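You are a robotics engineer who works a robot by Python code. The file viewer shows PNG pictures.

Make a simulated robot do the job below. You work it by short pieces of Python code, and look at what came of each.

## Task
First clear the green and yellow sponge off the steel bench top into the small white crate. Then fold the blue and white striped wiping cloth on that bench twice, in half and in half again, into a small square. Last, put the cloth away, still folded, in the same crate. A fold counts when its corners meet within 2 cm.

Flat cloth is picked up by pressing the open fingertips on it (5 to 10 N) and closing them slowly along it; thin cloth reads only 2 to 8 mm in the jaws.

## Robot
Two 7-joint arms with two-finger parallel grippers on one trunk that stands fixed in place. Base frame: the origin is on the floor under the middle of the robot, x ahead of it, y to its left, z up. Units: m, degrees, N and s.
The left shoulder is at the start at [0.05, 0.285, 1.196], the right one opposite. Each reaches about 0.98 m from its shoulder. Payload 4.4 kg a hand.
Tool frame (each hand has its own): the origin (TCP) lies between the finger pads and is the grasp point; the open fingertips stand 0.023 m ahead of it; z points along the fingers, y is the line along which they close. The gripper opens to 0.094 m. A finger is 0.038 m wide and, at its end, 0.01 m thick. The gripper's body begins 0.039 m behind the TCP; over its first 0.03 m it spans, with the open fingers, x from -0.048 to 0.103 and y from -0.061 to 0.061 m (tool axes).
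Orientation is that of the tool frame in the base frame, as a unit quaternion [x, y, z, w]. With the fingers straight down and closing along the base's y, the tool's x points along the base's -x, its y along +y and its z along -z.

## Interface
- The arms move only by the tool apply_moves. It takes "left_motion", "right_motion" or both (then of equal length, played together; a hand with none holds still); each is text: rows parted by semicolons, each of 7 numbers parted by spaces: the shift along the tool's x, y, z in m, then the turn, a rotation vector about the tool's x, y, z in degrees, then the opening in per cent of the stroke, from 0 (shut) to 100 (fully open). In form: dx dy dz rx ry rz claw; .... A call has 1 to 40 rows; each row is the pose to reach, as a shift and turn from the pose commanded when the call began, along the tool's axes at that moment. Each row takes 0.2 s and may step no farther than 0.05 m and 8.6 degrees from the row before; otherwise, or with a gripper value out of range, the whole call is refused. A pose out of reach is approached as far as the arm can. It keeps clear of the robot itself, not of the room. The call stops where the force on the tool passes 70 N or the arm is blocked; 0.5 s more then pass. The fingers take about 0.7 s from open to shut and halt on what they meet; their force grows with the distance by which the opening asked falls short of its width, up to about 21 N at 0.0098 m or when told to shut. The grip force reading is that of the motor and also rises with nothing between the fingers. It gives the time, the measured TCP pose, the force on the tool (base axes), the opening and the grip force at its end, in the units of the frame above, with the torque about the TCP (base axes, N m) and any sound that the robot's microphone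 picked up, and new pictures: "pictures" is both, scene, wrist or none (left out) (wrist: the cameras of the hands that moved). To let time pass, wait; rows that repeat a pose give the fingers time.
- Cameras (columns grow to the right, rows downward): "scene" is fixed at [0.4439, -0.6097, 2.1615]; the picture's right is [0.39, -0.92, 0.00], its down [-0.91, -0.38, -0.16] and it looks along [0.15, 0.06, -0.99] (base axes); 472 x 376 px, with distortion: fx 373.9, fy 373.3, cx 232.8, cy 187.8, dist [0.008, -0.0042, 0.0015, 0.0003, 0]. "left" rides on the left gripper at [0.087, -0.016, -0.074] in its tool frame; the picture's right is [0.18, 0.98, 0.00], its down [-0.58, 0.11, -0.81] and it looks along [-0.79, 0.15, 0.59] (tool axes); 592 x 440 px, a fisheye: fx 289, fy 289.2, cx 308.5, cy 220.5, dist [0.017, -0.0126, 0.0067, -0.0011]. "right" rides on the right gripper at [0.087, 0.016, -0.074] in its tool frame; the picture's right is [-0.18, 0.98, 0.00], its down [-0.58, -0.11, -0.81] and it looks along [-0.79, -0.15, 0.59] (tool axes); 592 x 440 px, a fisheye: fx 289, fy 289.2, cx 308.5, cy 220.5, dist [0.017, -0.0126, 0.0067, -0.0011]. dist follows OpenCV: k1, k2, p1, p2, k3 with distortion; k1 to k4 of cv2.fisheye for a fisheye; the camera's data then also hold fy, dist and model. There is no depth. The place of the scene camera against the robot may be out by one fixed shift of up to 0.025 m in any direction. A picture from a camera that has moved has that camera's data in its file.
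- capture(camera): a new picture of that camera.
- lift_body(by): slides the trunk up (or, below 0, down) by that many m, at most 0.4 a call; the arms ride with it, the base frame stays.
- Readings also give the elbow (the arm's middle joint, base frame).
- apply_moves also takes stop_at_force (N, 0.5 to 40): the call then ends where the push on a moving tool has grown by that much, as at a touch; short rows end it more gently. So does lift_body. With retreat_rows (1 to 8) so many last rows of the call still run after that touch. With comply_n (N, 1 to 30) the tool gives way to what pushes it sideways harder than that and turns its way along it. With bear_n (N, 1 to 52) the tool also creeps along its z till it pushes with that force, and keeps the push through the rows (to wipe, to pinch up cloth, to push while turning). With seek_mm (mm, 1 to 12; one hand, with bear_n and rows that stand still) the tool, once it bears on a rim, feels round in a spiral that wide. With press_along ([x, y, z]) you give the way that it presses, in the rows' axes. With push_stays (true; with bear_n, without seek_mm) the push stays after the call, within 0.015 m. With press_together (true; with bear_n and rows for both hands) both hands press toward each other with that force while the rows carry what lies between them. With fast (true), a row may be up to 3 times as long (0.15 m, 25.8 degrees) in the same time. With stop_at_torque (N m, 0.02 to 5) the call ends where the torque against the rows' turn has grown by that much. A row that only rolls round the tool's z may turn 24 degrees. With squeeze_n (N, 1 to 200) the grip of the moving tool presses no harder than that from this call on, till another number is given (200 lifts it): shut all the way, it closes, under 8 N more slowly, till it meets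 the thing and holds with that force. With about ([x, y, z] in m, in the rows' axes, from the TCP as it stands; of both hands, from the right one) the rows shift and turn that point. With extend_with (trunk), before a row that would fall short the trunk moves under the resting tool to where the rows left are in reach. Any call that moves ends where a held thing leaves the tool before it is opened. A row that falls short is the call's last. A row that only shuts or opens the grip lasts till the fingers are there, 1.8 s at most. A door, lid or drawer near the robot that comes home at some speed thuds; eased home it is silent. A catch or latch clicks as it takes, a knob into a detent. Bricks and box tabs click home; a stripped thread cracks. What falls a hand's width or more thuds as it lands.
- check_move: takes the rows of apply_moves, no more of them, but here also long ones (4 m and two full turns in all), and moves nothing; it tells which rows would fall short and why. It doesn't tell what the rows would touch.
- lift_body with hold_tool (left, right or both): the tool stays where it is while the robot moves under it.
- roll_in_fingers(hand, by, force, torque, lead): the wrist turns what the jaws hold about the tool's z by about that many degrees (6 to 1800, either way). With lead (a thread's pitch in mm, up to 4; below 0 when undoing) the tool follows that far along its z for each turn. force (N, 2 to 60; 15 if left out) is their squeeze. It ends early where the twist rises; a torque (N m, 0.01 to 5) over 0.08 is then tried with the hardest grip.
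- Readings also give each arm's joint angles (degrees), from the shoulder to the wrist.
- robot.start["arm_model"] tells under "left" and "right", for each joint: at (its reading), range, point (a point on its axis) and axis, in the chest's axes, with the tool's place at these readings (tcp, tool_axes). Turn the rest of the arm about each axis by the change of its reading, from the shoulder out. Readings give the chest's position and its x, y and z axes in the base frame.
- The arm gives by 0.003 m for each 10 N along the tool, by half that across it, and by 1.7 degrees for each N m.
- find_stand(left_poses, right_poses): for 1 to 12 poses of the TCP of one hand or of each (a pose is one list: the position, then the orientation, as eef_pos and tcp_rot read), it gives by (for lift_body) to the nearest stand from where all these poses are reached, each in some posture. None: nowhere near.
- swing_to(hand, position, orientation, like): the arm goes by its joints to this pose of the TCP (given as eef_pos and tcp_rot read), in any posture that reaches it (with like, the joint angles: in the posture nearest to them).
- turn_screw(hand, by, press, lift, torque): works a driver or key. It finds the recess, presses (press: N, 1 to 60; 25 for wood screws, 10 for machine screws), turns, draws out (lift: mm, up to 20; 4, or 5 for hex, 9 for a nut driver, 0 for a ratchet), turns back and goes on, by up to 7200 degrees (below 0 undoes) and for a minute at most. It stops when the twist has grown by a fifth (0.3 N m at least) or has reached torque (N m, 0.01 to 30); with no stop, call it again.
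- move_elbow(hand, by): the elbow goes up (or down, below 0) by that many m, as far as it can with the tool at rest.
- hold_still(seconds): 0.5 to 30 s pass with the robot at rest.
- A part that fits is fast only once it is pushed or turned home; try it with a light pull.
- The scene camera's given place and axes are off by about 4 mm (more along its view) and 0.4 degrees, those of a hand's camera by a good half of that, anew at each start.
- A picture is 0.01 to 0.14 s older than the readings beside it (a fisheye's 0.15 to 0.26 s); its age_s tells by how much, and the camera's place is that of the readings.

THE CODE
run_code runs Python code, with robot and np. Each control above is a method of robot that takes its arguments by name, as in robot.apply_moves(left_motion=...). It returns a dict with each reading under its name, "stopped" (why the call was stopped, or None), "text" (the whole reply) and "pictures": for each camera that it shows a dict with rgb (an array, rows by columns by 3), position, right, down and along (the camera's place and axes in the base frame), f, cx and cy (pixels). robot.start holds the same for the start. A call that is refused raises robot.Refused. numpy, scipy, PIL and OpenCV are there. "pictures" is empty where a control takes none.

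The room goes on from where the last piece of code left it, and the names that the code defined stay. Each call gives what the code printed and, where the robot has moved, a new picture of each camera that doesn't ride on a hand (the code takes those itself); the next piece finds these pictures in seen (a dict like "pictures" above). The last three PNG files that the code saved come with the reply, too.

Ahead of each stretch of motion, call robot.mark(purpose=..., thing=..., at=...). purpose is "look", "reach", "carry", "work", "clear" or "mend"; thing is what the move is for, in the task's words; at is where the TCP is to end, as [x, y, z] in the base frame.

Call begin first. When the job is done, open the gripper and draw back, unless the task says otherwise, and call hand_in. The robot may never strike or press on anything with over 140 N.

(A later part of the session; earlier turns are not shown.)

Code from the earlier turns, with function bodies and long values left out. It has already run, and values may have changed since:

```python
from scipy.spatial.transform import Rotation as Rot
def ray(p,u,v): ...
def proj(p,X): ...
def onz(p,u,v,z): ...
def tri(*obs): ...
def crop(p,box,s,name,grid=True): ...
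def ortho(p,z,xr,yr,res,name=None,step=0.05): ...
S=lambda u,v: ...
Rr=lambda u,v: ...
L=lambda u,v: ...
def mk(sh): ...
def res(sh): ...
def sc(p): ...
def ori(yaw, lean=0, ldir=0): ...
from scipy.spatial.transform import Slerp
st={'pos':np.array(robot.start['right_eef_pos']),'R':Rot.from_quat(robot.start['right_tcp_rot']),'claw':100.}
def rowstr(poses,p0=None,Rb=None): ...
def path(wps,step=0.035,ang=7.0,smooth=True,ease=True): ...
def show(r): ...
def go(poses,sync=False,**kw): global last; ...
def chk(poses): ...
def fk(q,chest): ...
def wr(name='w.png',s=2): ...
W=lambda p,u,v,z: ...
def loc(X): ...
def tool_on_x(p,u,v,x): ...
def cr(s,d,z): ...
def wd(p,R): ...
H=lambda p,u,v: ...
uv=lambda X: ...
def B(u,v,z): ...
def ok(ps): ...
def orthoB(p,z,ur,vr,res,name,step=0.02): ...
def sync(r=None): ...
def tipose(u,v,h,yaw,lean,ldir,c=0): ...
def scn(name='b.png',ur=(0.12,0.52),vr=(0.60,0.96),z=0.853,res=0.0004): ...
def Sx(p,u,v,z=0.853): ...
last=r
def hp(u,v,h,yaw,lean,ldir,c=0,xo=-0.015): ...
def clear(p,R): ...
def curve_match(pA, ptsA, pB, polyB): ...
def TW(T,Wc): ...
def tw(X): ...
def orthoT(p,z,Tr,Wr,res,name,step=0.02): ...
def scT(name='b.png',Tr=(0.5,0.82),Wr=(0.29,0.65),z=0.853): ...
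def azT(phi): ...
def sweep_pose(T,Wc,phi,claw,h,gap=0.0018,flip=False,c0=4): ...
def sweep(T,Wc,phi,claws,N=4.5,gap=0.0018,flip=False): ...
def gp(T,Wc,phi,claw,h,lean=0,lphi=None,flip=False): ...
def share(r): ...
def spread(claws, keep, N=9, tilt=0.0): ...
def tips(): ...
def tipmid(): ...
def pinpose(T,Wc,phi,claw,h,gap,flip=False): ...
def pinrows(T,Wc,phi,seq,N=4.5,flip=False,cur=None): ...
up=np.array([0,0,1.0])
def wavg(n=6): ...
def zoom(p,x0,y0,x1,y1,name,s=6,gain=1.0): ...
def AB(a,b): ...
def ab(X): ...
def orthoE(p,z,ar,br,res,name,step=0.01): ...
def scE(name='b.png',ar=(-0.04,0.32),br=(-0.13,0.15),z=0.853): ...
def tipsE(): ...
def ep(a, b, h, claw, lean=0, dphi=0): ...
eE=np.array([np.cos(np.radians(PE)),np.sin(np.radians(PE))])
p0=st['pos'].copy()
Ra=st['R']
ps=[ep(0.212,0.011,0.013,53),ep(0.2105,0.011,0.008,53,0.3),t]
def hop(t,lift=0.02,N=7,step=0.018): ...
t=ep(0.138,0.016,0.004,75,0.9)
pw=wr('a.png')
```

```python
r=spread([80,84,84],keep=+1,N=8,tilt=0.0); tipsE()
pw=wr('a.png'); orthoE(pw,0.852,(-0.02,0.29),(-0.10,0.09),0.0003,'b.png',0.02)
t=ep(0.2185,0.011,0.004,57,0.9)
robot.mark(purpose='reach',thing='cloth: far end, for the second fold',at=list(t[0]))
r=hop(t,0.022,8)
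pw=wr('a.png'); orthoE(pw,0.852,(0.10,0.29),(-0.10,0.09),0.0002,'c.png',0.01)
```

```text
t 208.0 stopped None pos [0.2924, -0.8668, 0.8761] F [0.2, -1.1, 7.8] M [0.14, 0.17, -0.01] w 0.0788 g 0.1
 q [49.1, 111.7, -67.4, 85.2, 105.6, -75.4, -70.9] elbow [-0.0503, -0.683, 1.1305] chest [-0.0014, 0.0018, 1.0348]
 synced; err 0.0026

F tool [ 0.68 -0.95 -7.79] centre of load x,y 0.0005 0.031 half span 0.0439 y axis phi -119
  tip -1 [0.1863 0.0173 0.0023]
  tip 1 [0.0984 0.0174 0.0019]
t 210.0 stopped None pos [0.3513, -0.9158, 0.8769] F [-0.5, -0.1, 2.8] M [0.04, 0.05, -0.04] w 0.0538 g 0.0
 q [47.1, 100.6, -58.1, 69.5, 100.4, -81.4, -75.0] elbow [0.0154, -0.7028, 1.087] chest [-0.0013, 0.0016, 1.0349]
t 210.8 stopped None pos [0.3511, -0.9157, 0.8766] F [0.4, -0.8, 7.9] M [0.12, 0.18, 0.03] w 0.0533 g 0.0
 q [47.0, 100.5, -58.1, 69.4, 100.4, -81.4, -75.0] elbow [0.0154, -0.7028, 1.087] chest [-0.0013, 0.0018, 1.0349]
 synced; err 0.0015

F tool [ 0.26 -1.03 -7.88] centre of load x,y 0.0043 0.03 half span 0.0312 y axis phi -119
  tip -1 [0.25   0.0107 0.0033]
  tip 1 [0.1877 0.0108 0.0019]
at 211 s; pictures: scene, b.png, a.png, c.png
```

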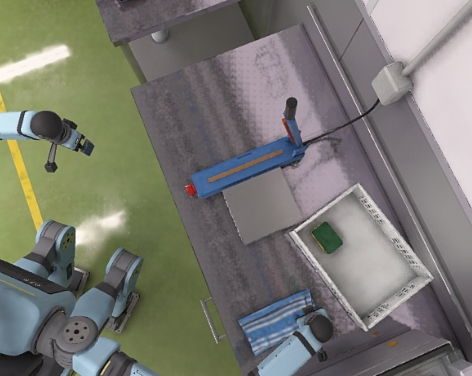

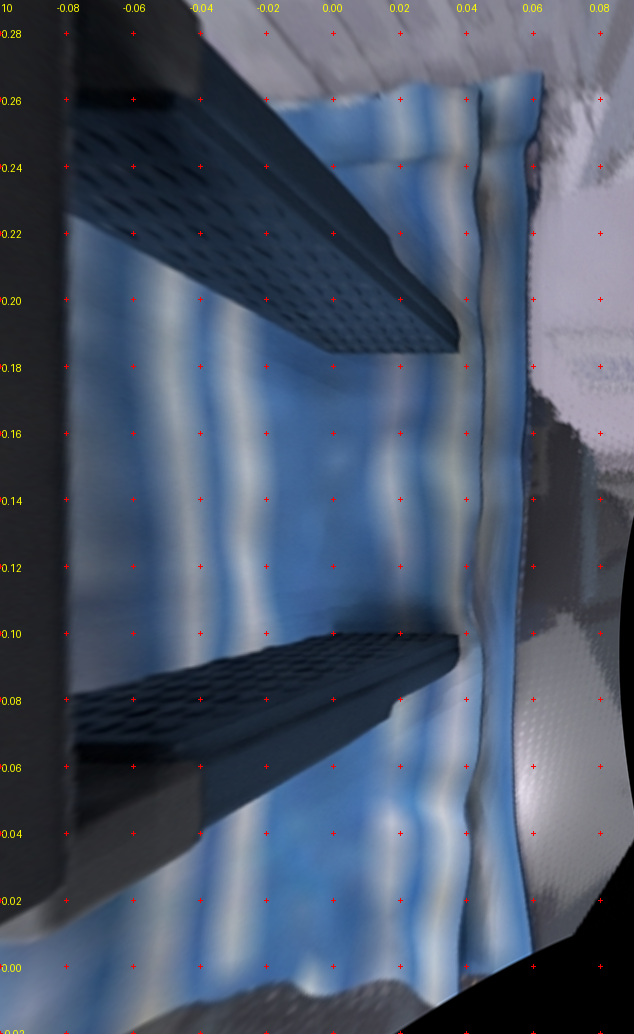

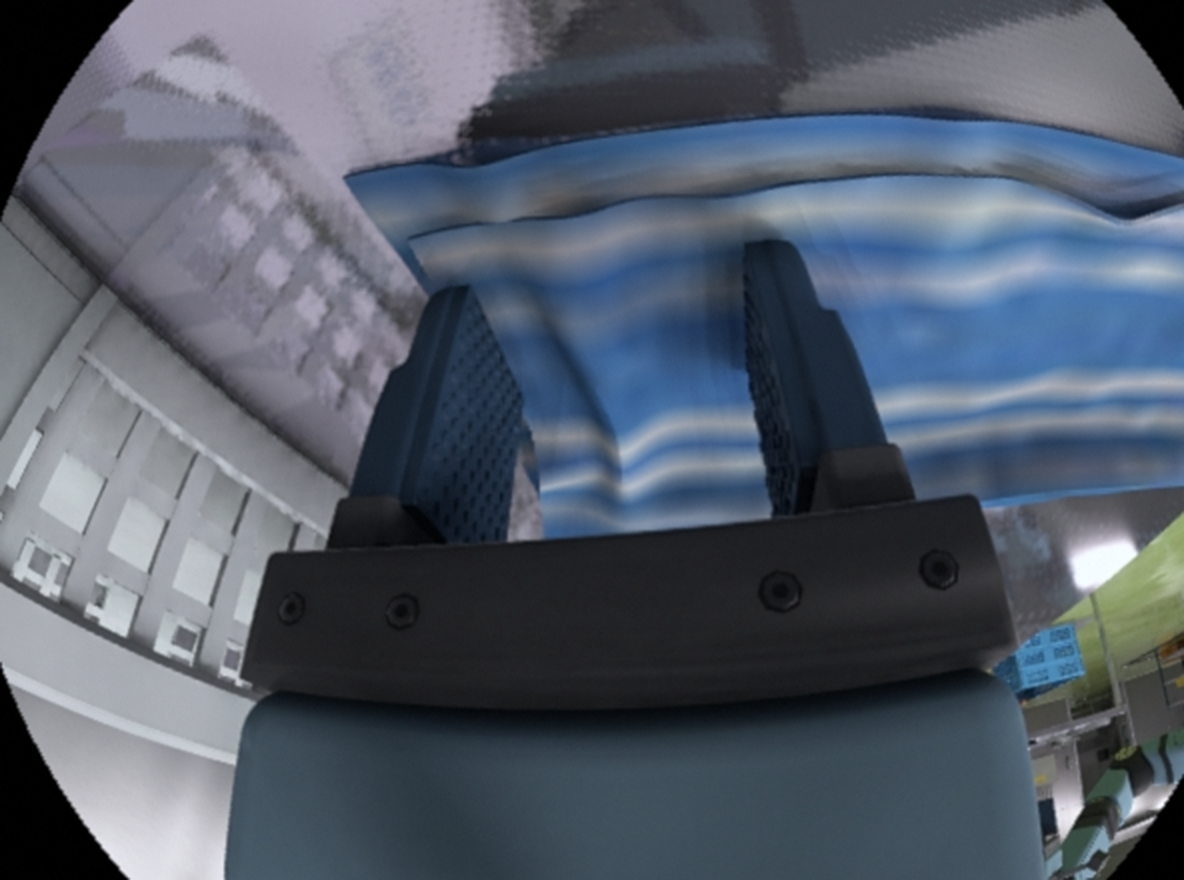

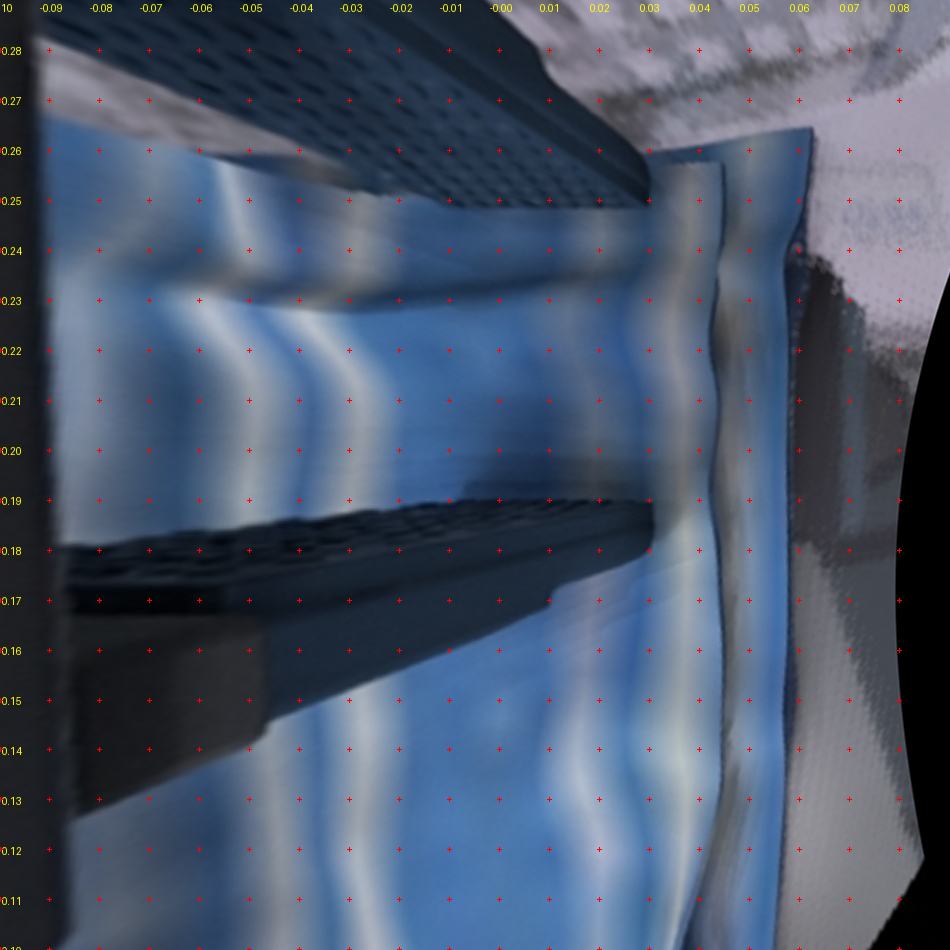

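```python
robot.mark(purpose='work',thing='cloth: second fold',at=list(ep(0.07,0.015,0.01,0,40)[0]))
m0=tipmid(); Rn=st['R']*Rot.from_rotvec([np.radians(-0.9),0,0])
st['pos']=m0-Rn.apply([0,0,0.023])-up*0.0004; st_R_old=st['R']
p0=st['pos'].copy(); yv=Rn.apply([0,1,0]); yv[2]=0
cl=[57,57,51,45,39,33,27,21,15,10,5,0,0,0]
rows=[(p0-yv*0.047*(max(c,5)-57)/100*1.0,Rn,c) for c in cl]
st['pos']=np.array(last['right_eef_pos'])
r=go(rows,bear_n=8,sync=True,squeeze_n=200); share(r); tipsE()
pw=wr('a.png'); orthoE(pw,0.852,(0.08,0.27),(-0.10,0.09),0.0002,'c.png',0.01); ps_=scE(ar=(-0.04,0.30))
```

```text
t 213.8 stopped None pos [0.334, -0.8998, 0.8766] F [1.2, 0.8, 7.3] M [-0.03, -0.05, 0.02] w 0.0083 g 19.9
 q [46.8, 104.2, -60.9, 74.6, 103.0, -79.6, -73.5] elbow [-0.0045, -0.696, 1.1014] chest [-0.0013, 0.0019, 1.0348]
 synced; err 0.0011

F tool [-1.42 -0.36 -7.3 ] centre of load x,y 0.0026 -0.0066 half span 0.0086 y axis phi -119
  tip -1 [0.2038 0.0115 0.0027]
  tip 1 [0.1866 0.0114 0.0025]
at 214 s; pictures: scene, a.png, c.png, b.png
```

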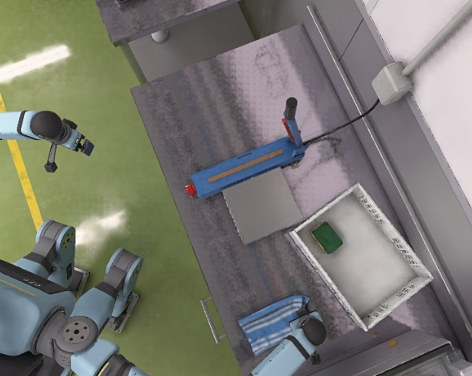

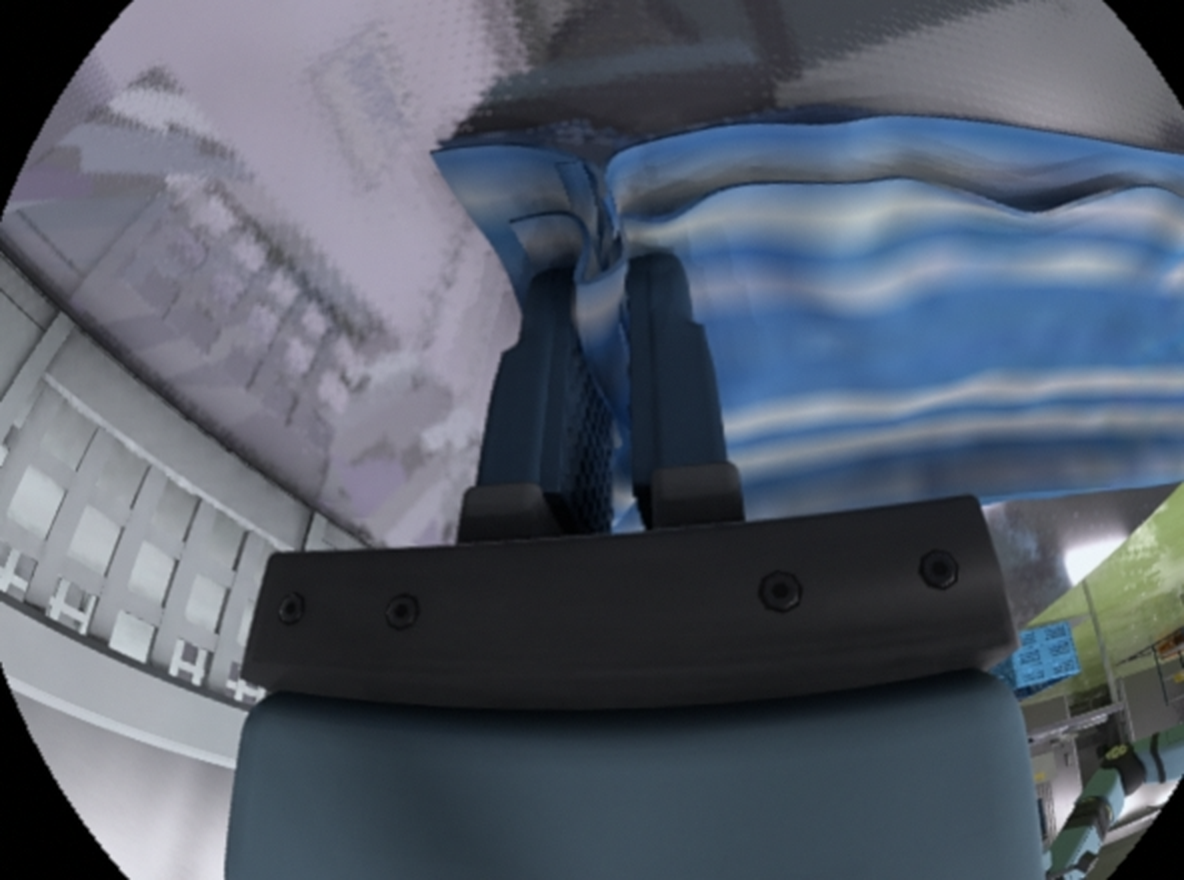

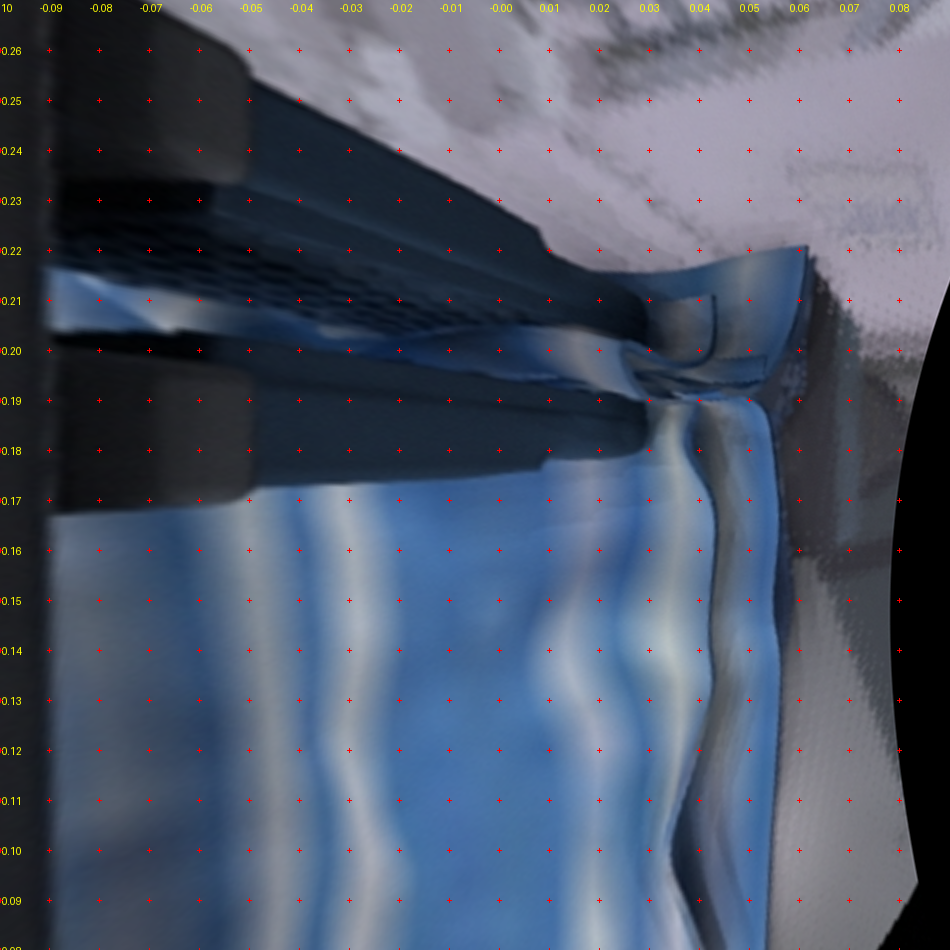

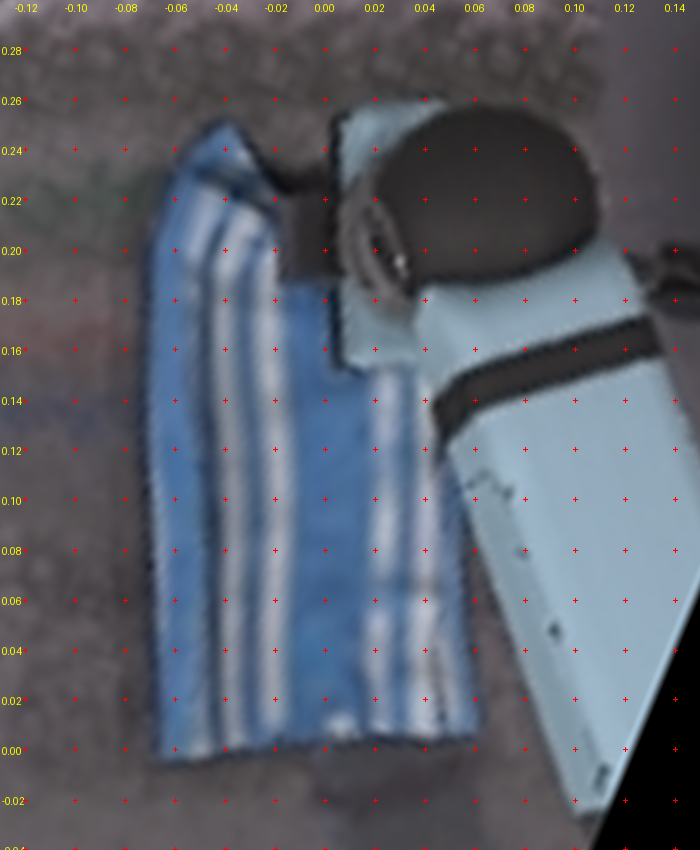

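```python
pa=wavg(4); zoom(pa,400,100,760,460,'b.png',5,1.6)
wps=[ep(0.193,0.0115,0.014,0,1),ep(0.184,0.012,0.028,0,3)]
ps=path(wps,step=0.01)
if ok(ps): r=go(ps); tipsE()
pw=wr('a.png'); ps_=scE('c.png',ar=(-0.04,0.30))
```

```text
t 215.2 stopped None pos [0.3259, -0.8924, 0.8974] F [-0.1, 0.4, 1.0] M [-0.03, 0.01, 0.02] w 0.0042 g 20.9
 q [47.6, 107.5, -60.8, 78.5, 103.4, -78.4, -72.2] elbow [-0.0215, -0.6912, 1.1152] chest [-0.0002, -0.0002, 1.0354]
  tip -1 [0.1917 0.0118 0.0237]
  tip 1 [0.1784 0.0118 0.0231]
at 215 s; pictures: scene, b.png, a.png, c.png
```

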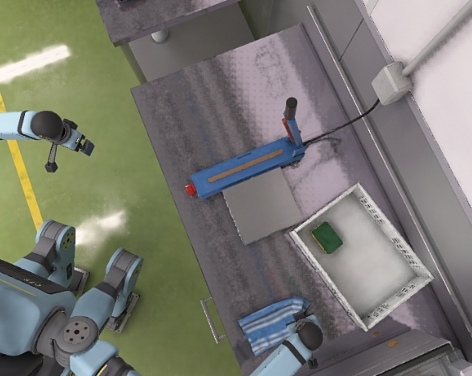

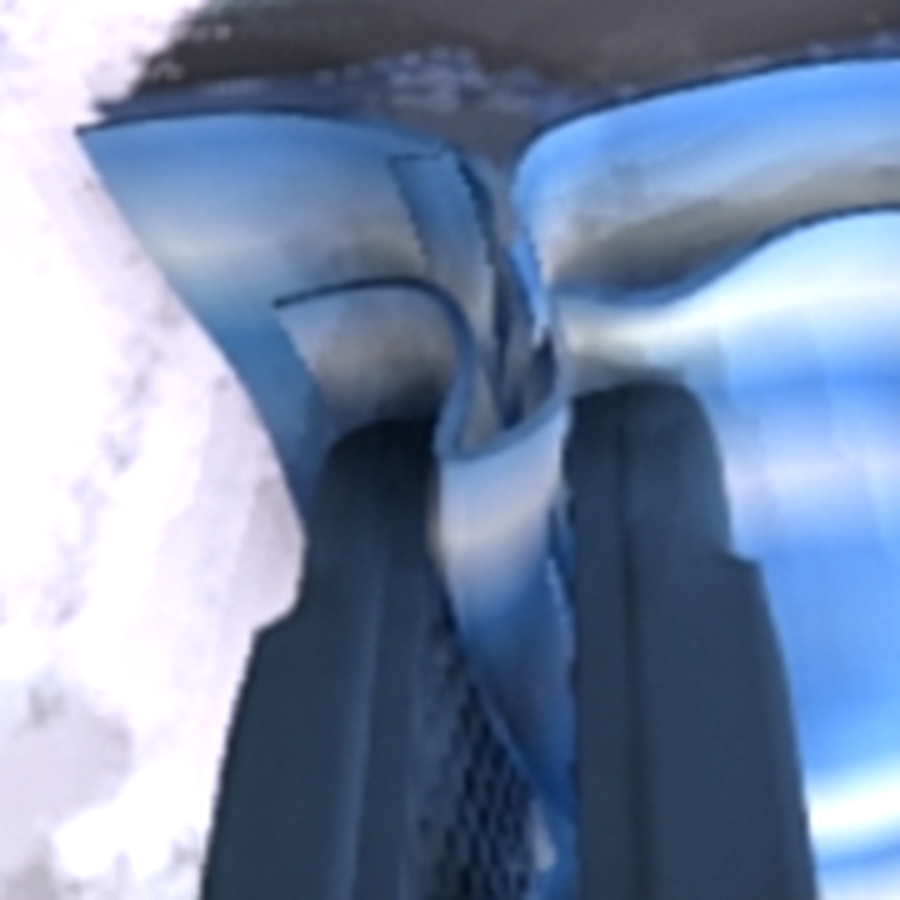

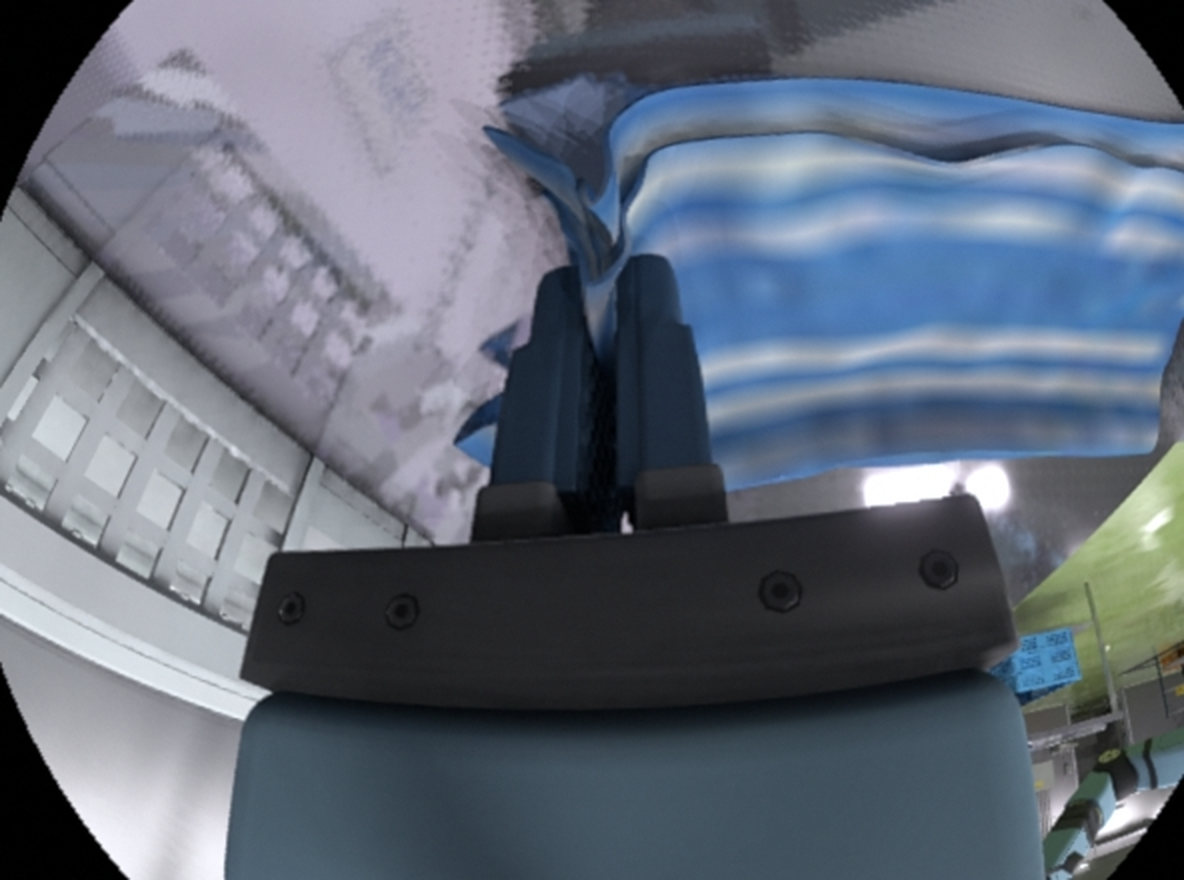

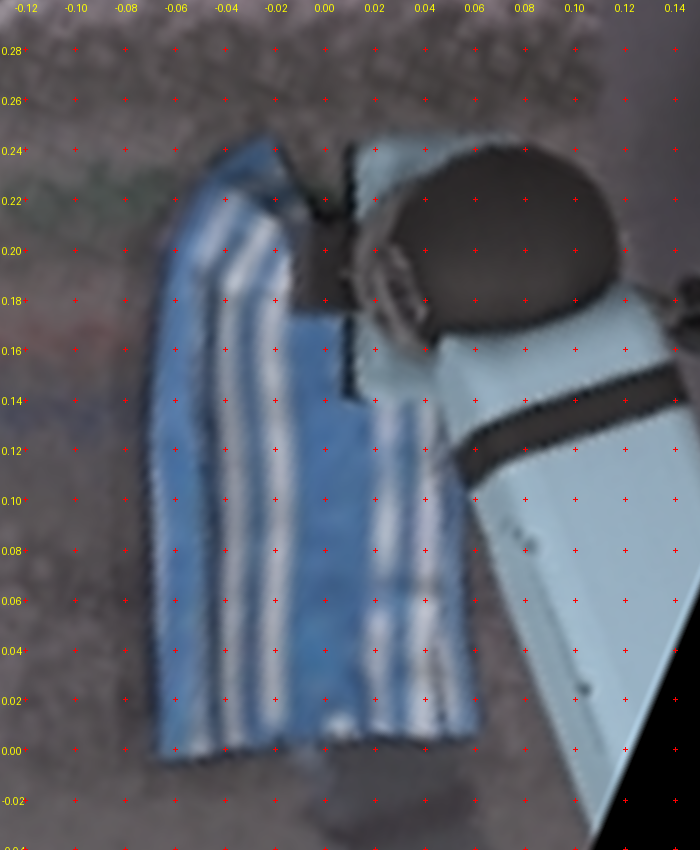

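```python
wps=[ep(0.168,0.013,0.047,0,15),ep(0.140,0.014,0.060,0,33),ep(0.112,0.015,0.056,0,50)]
ps=path(wps,step=0.014,ang=6.5)
ps_end=[ep(0.10,0.016,0.048,0,56),ep(0.085,0.017,0.039,0,60),ep(0.03,0.017,0.07,30,60)]
print(chk(ps+ps_end)); print([clear(p,R) for p,R,_ in ps_end])
if ok(ps): r=go(ps); tipsE()
pw=wr('a.png'); ps_=scE('c.png',ar=(-0.08,0.26))
```

```text
every row is in reach
[((0.3578, 0.6921, 0.8831), np.float64(0.8907)), ((0.3589, 0.6784, 0.8682), np.float64(0.8813)), ((0.3592, 0.6234, 0.8992), np.float64(0.9123))]
t 217.5 stopped None pos [0.2619, -0.8327, 0.9171] F [-0.1, -0.4, -0.1] M [0.02, -0.01, 0.01] w 0.0042 g 20.5
 q [62.3, 131.2, -83.6, 114.8, 56.8, -30.0, -31.7] elbow [-0.1773, -0.615, 1.1607] chest [-0.0003, -0.0001, 1.0354]
 synced; err 0.005

  tip -1 [0.1183 0.0144 0.0563]
  tip 1 [0.1098 0.0143 0.0462]
at 218 s; pictures: scene, a.png, c.png
```

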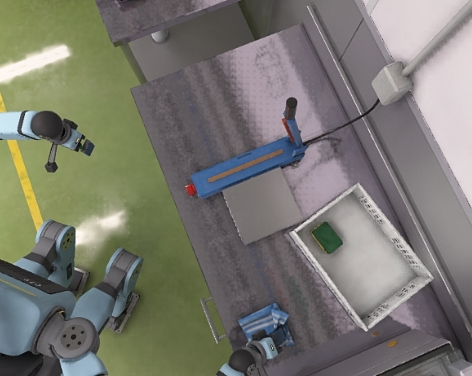

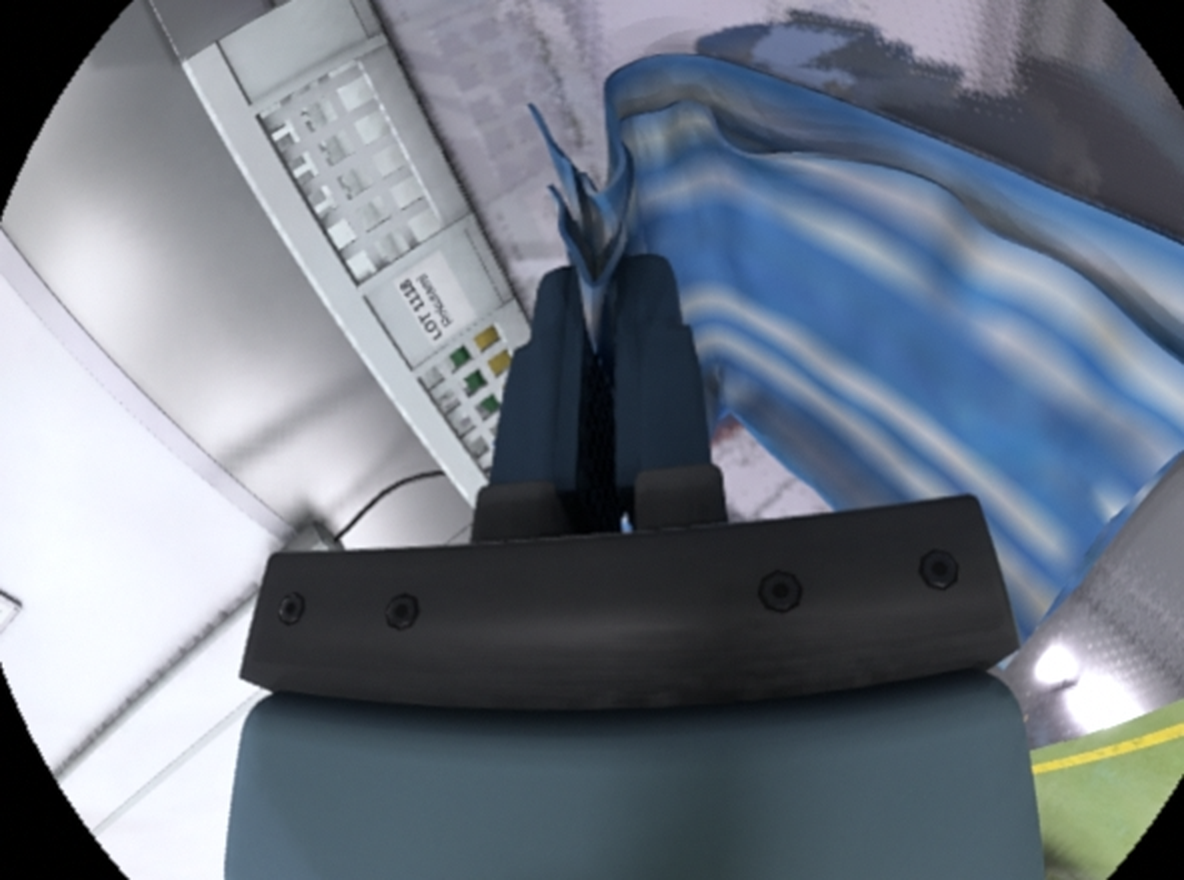

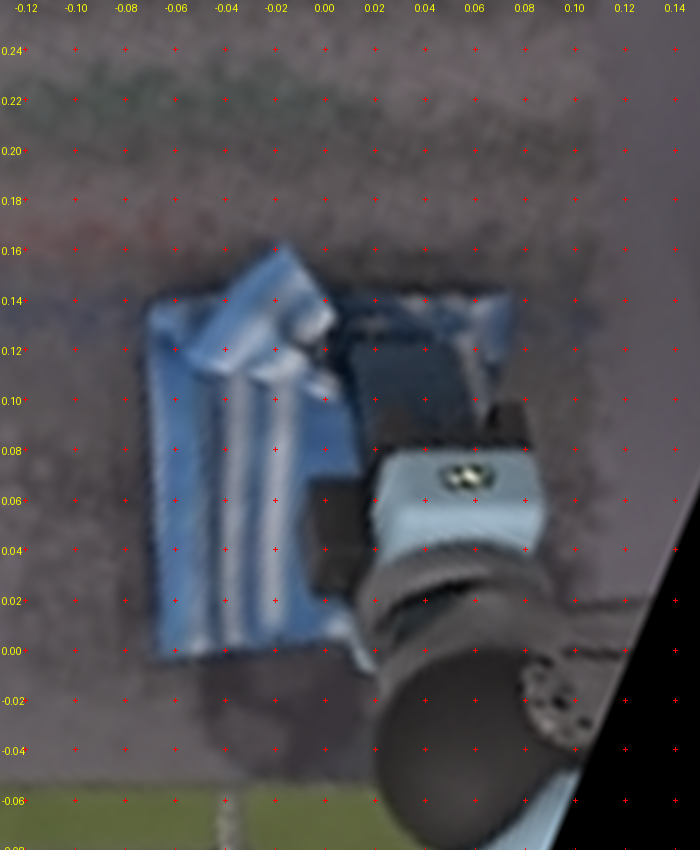

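```python
wps=[ep(0.094,0.016,0.042,0,49),ep(0.079,0.017,0.022,0,45)]
ps=path(wps,step=0.010,ang=6.5)
print([clear(p,R) for p,R,_ in wps])
if ok(ps): r=go(ps,stop_at_force=8); tipsE()
pw=wr('a.png'); ps_=scE('c.png',ar=(-0.08,0.26))
```

```text
[((0.3578, 0.6848, 0.8876), np.float64(0.8855)), ((0.3589, 0.6696, 0.8737), np.float64(0.8659))]
t 220.3 stopped None pos [0.2347, -0.8116, 0.8887] F [1.5, -0.4, -0.1] M [0.02, 0.01, 0.0] w 0.0042 g 20.8
 q [59.9, 133.4, -86.4, 117.8, 58.5, -29.4, -32.1] elbow [-0.1844, -0.6029, 1.1724] chest [-0.0002, -0.0001, 1.0354]
  tip -1 [0.0833 0.0186 0.0261]
  tip 1 [0.0738 0.0187 0.0168]
at 220 s; pictures: scene, a.png, c.png
```

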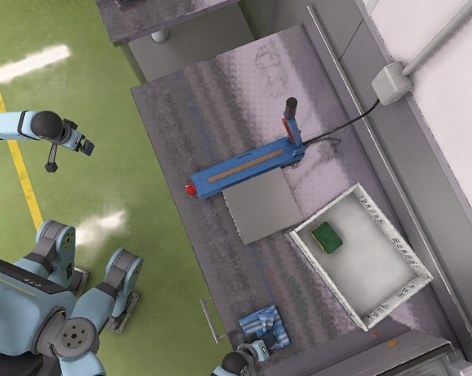

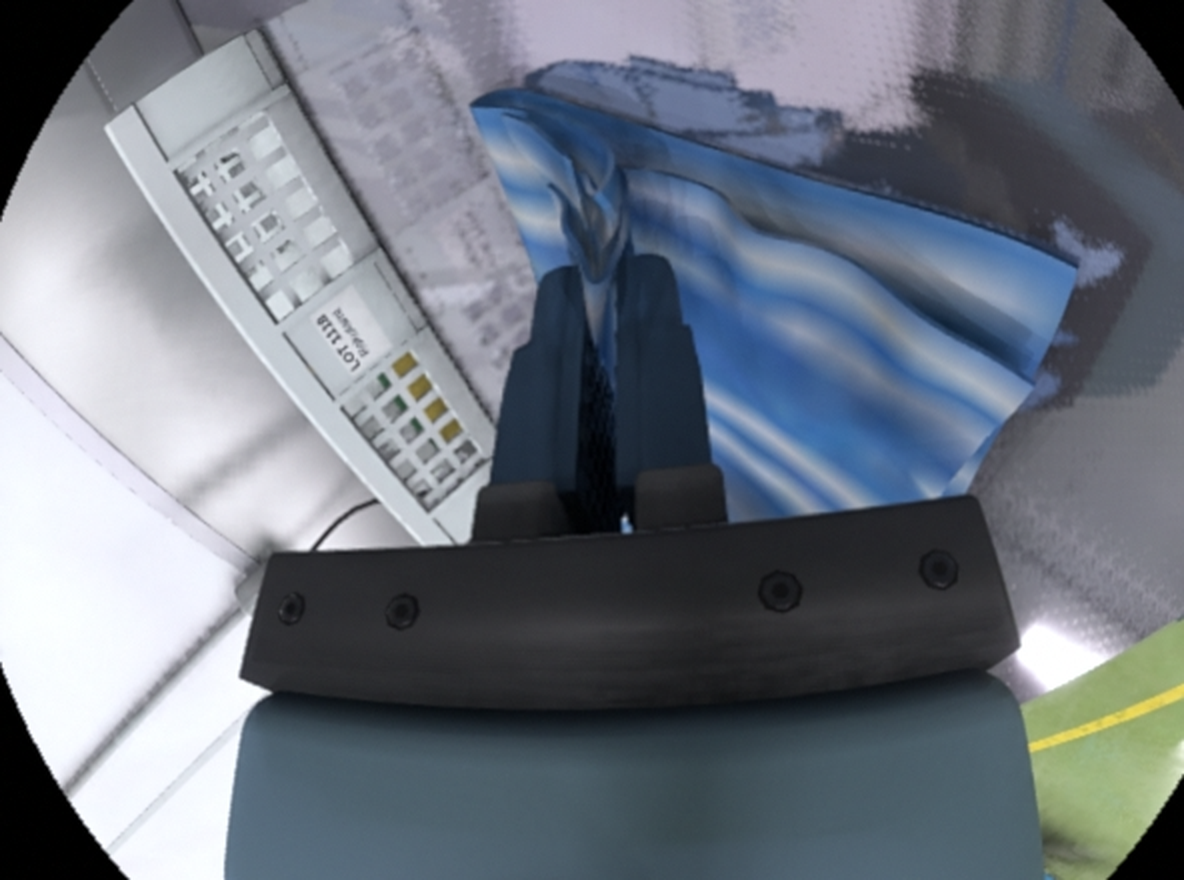

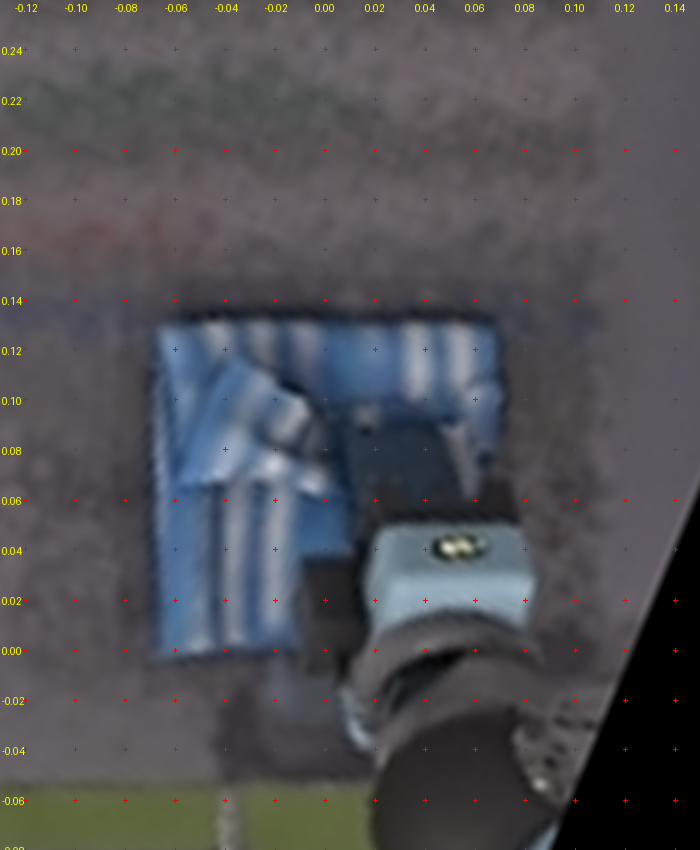

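```python
p0=st['pos'].copy(); Ra=st['R']; yv=Ra.apply([0,1,0]); zv=Ra.apply([0,0,1]); ev=B(*TW(*eE),0)
robot.mark(purpose='clear',thing='cloth: second fold',at=list(p0-zv*0.045-ev*0.02))
ps=[(p0-yv*0.003,Ra,14),(p0-yv*0.007,Ra,24),(p0-yv*0.009-ev*0.004,Ra,26),(p0-yv*0.009-ev*0.014-zv*0.002,Ra,26),(p0-yv*0.009-ev*0.026-zv*0.005,Ra,26),(p0-yv*0.009-ev*0.038-zv*0.009,Ra,26),(p0-yv*0.009-ev*0.050-zv*0.014,Ra,26),(p0-yv*0.009-ev*0.058-zv*0.022,Ra,26)]
print([clear(p,R) for p,R,_ in ps][::2])
if ok(ps): r=go(ps); tipsE()
pw=wr('a.png'); ps_=scE('c.png',ar=(-0.08,0.26))
```

```text
[((0.3589, 0.6717, 0.8758), np.float64(0.8681)), ((0.3589, 0.672, 0.8801), np.float64(0.8723)), ((0.3591, 0.6464, 0.8836), np.float64(0.8758)), ((0.3592, 0.6161, 0.89), np.float64(0.8822))]
t 222.4 stopped None pos [0.1881, -0.7617, 0.9087] F [0.0, -1.1, -0.8] M [-0.04, -0.01, 0.02] w 0.0241 g 0.1
 q [61.2, 143.1, -87.1, 127.2, 58.9, -29.6, -32.9] elbow [-0.2345, -0.5526, 1.192] chest [0.0001, 0.0003, 1.0363]
  tip -1 [0.0221 0.0159 0.0531]
  tip 1 [-0.0014  0.0159  0.0297]
at 222 s; pictures: scene, a.png, c.png
```

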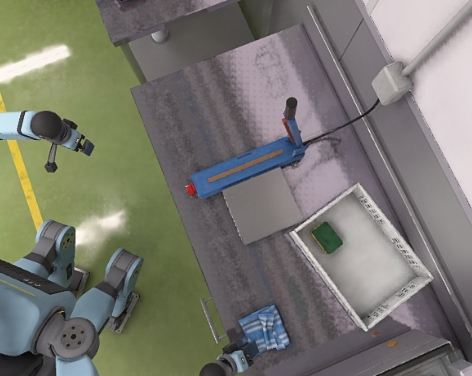

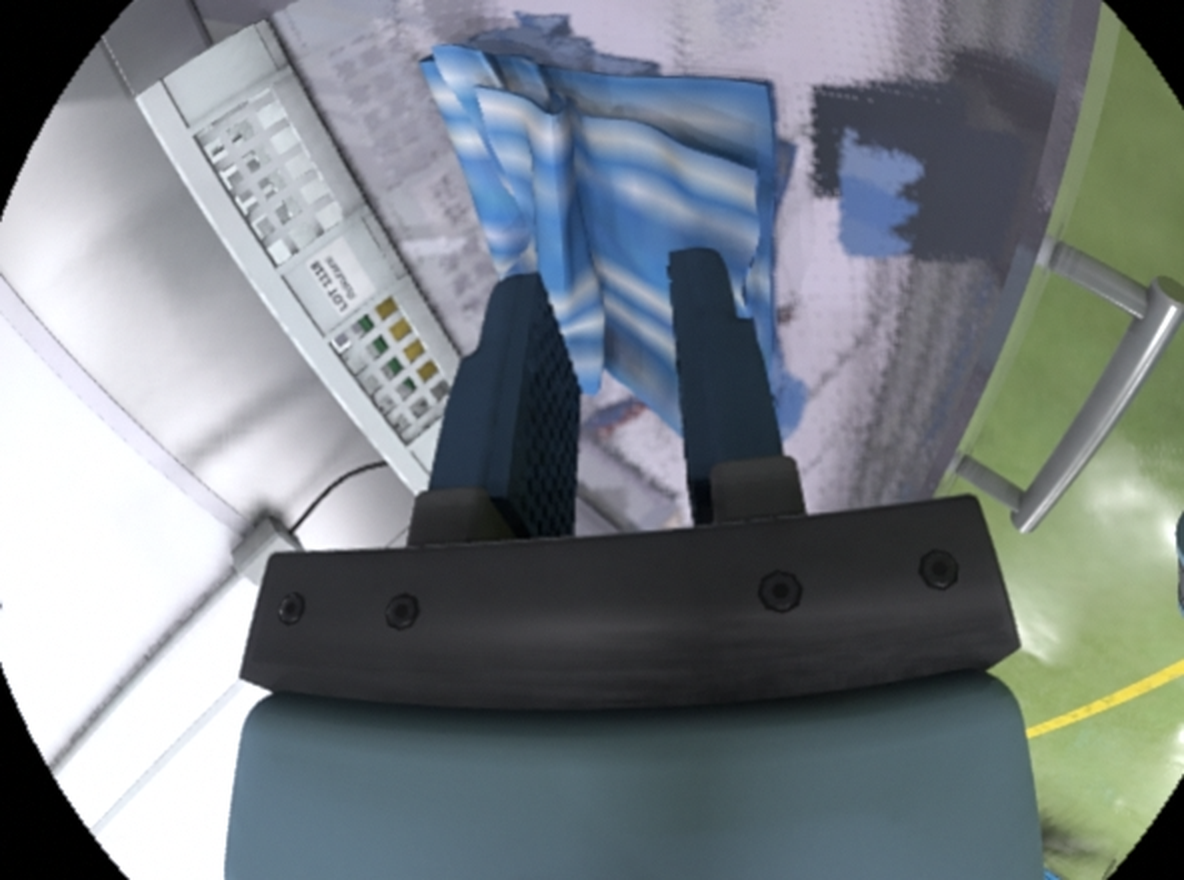

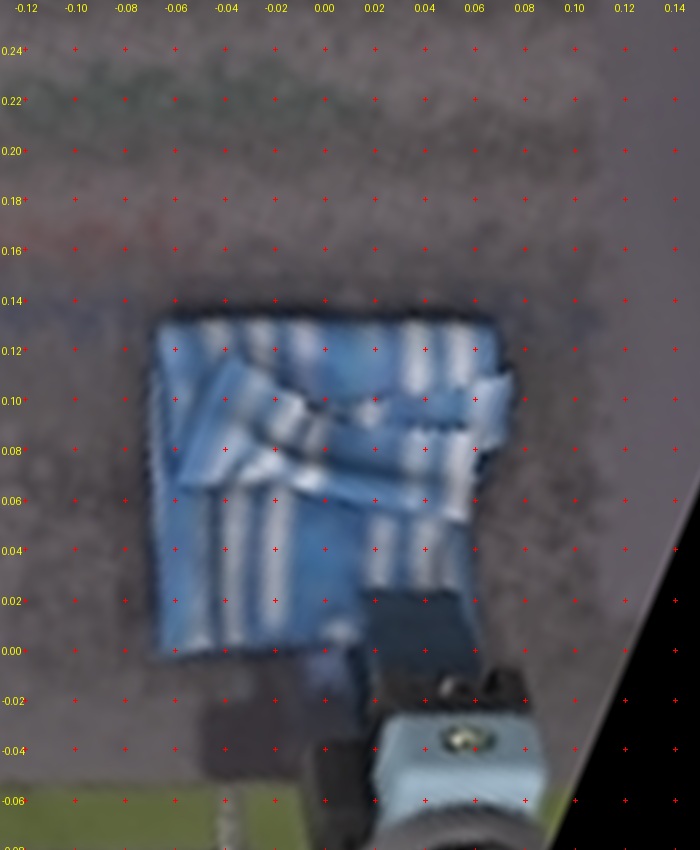

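```python
p_prev=pw
robot.mark(purpose='work',thing='cloth: turn out the hem of the second fold',at=list(ep(0.116,0.005,0.006,4)[0]))
wps=[ep(0.035,0.012,0.068,18,30),ep(0.085,0.007,0.068,8,10),ep(0.116,0.005,0.045,4,0)]
ps=path(wps,step=0.025,ang=8)
if ok(ps): r=go(ps); tipsE()
pw=wr('a.png'); orthoE(pw,0.862,(-0.03,0.17),(-0.10,0.09),0.0002,'b.png',0.01); ps_=scE('c.png',ar=(-0.08,0.26))
```

```text
t 224.4 stopped None pos [0.2815, -0.8404, 0.9183] F [-0.5, -0.2, 0.5] M [-0.01, 0.0, -0.02] w 0.0041 g 0.0
 q [34.7, 120.2, -59.1, 91.2, 115.3, -71.0, -71.0] elbow [-0.0519, -0.6586, 1.2021] chest [0.0, 0.0005, 1.0363]
  tip -1 [0.1225 0.0062 0.0443]
  tip 1 [0.1093 0.0062 0.0443]
at 224 s; pictures: scene, a.png, b.png, c.png
```

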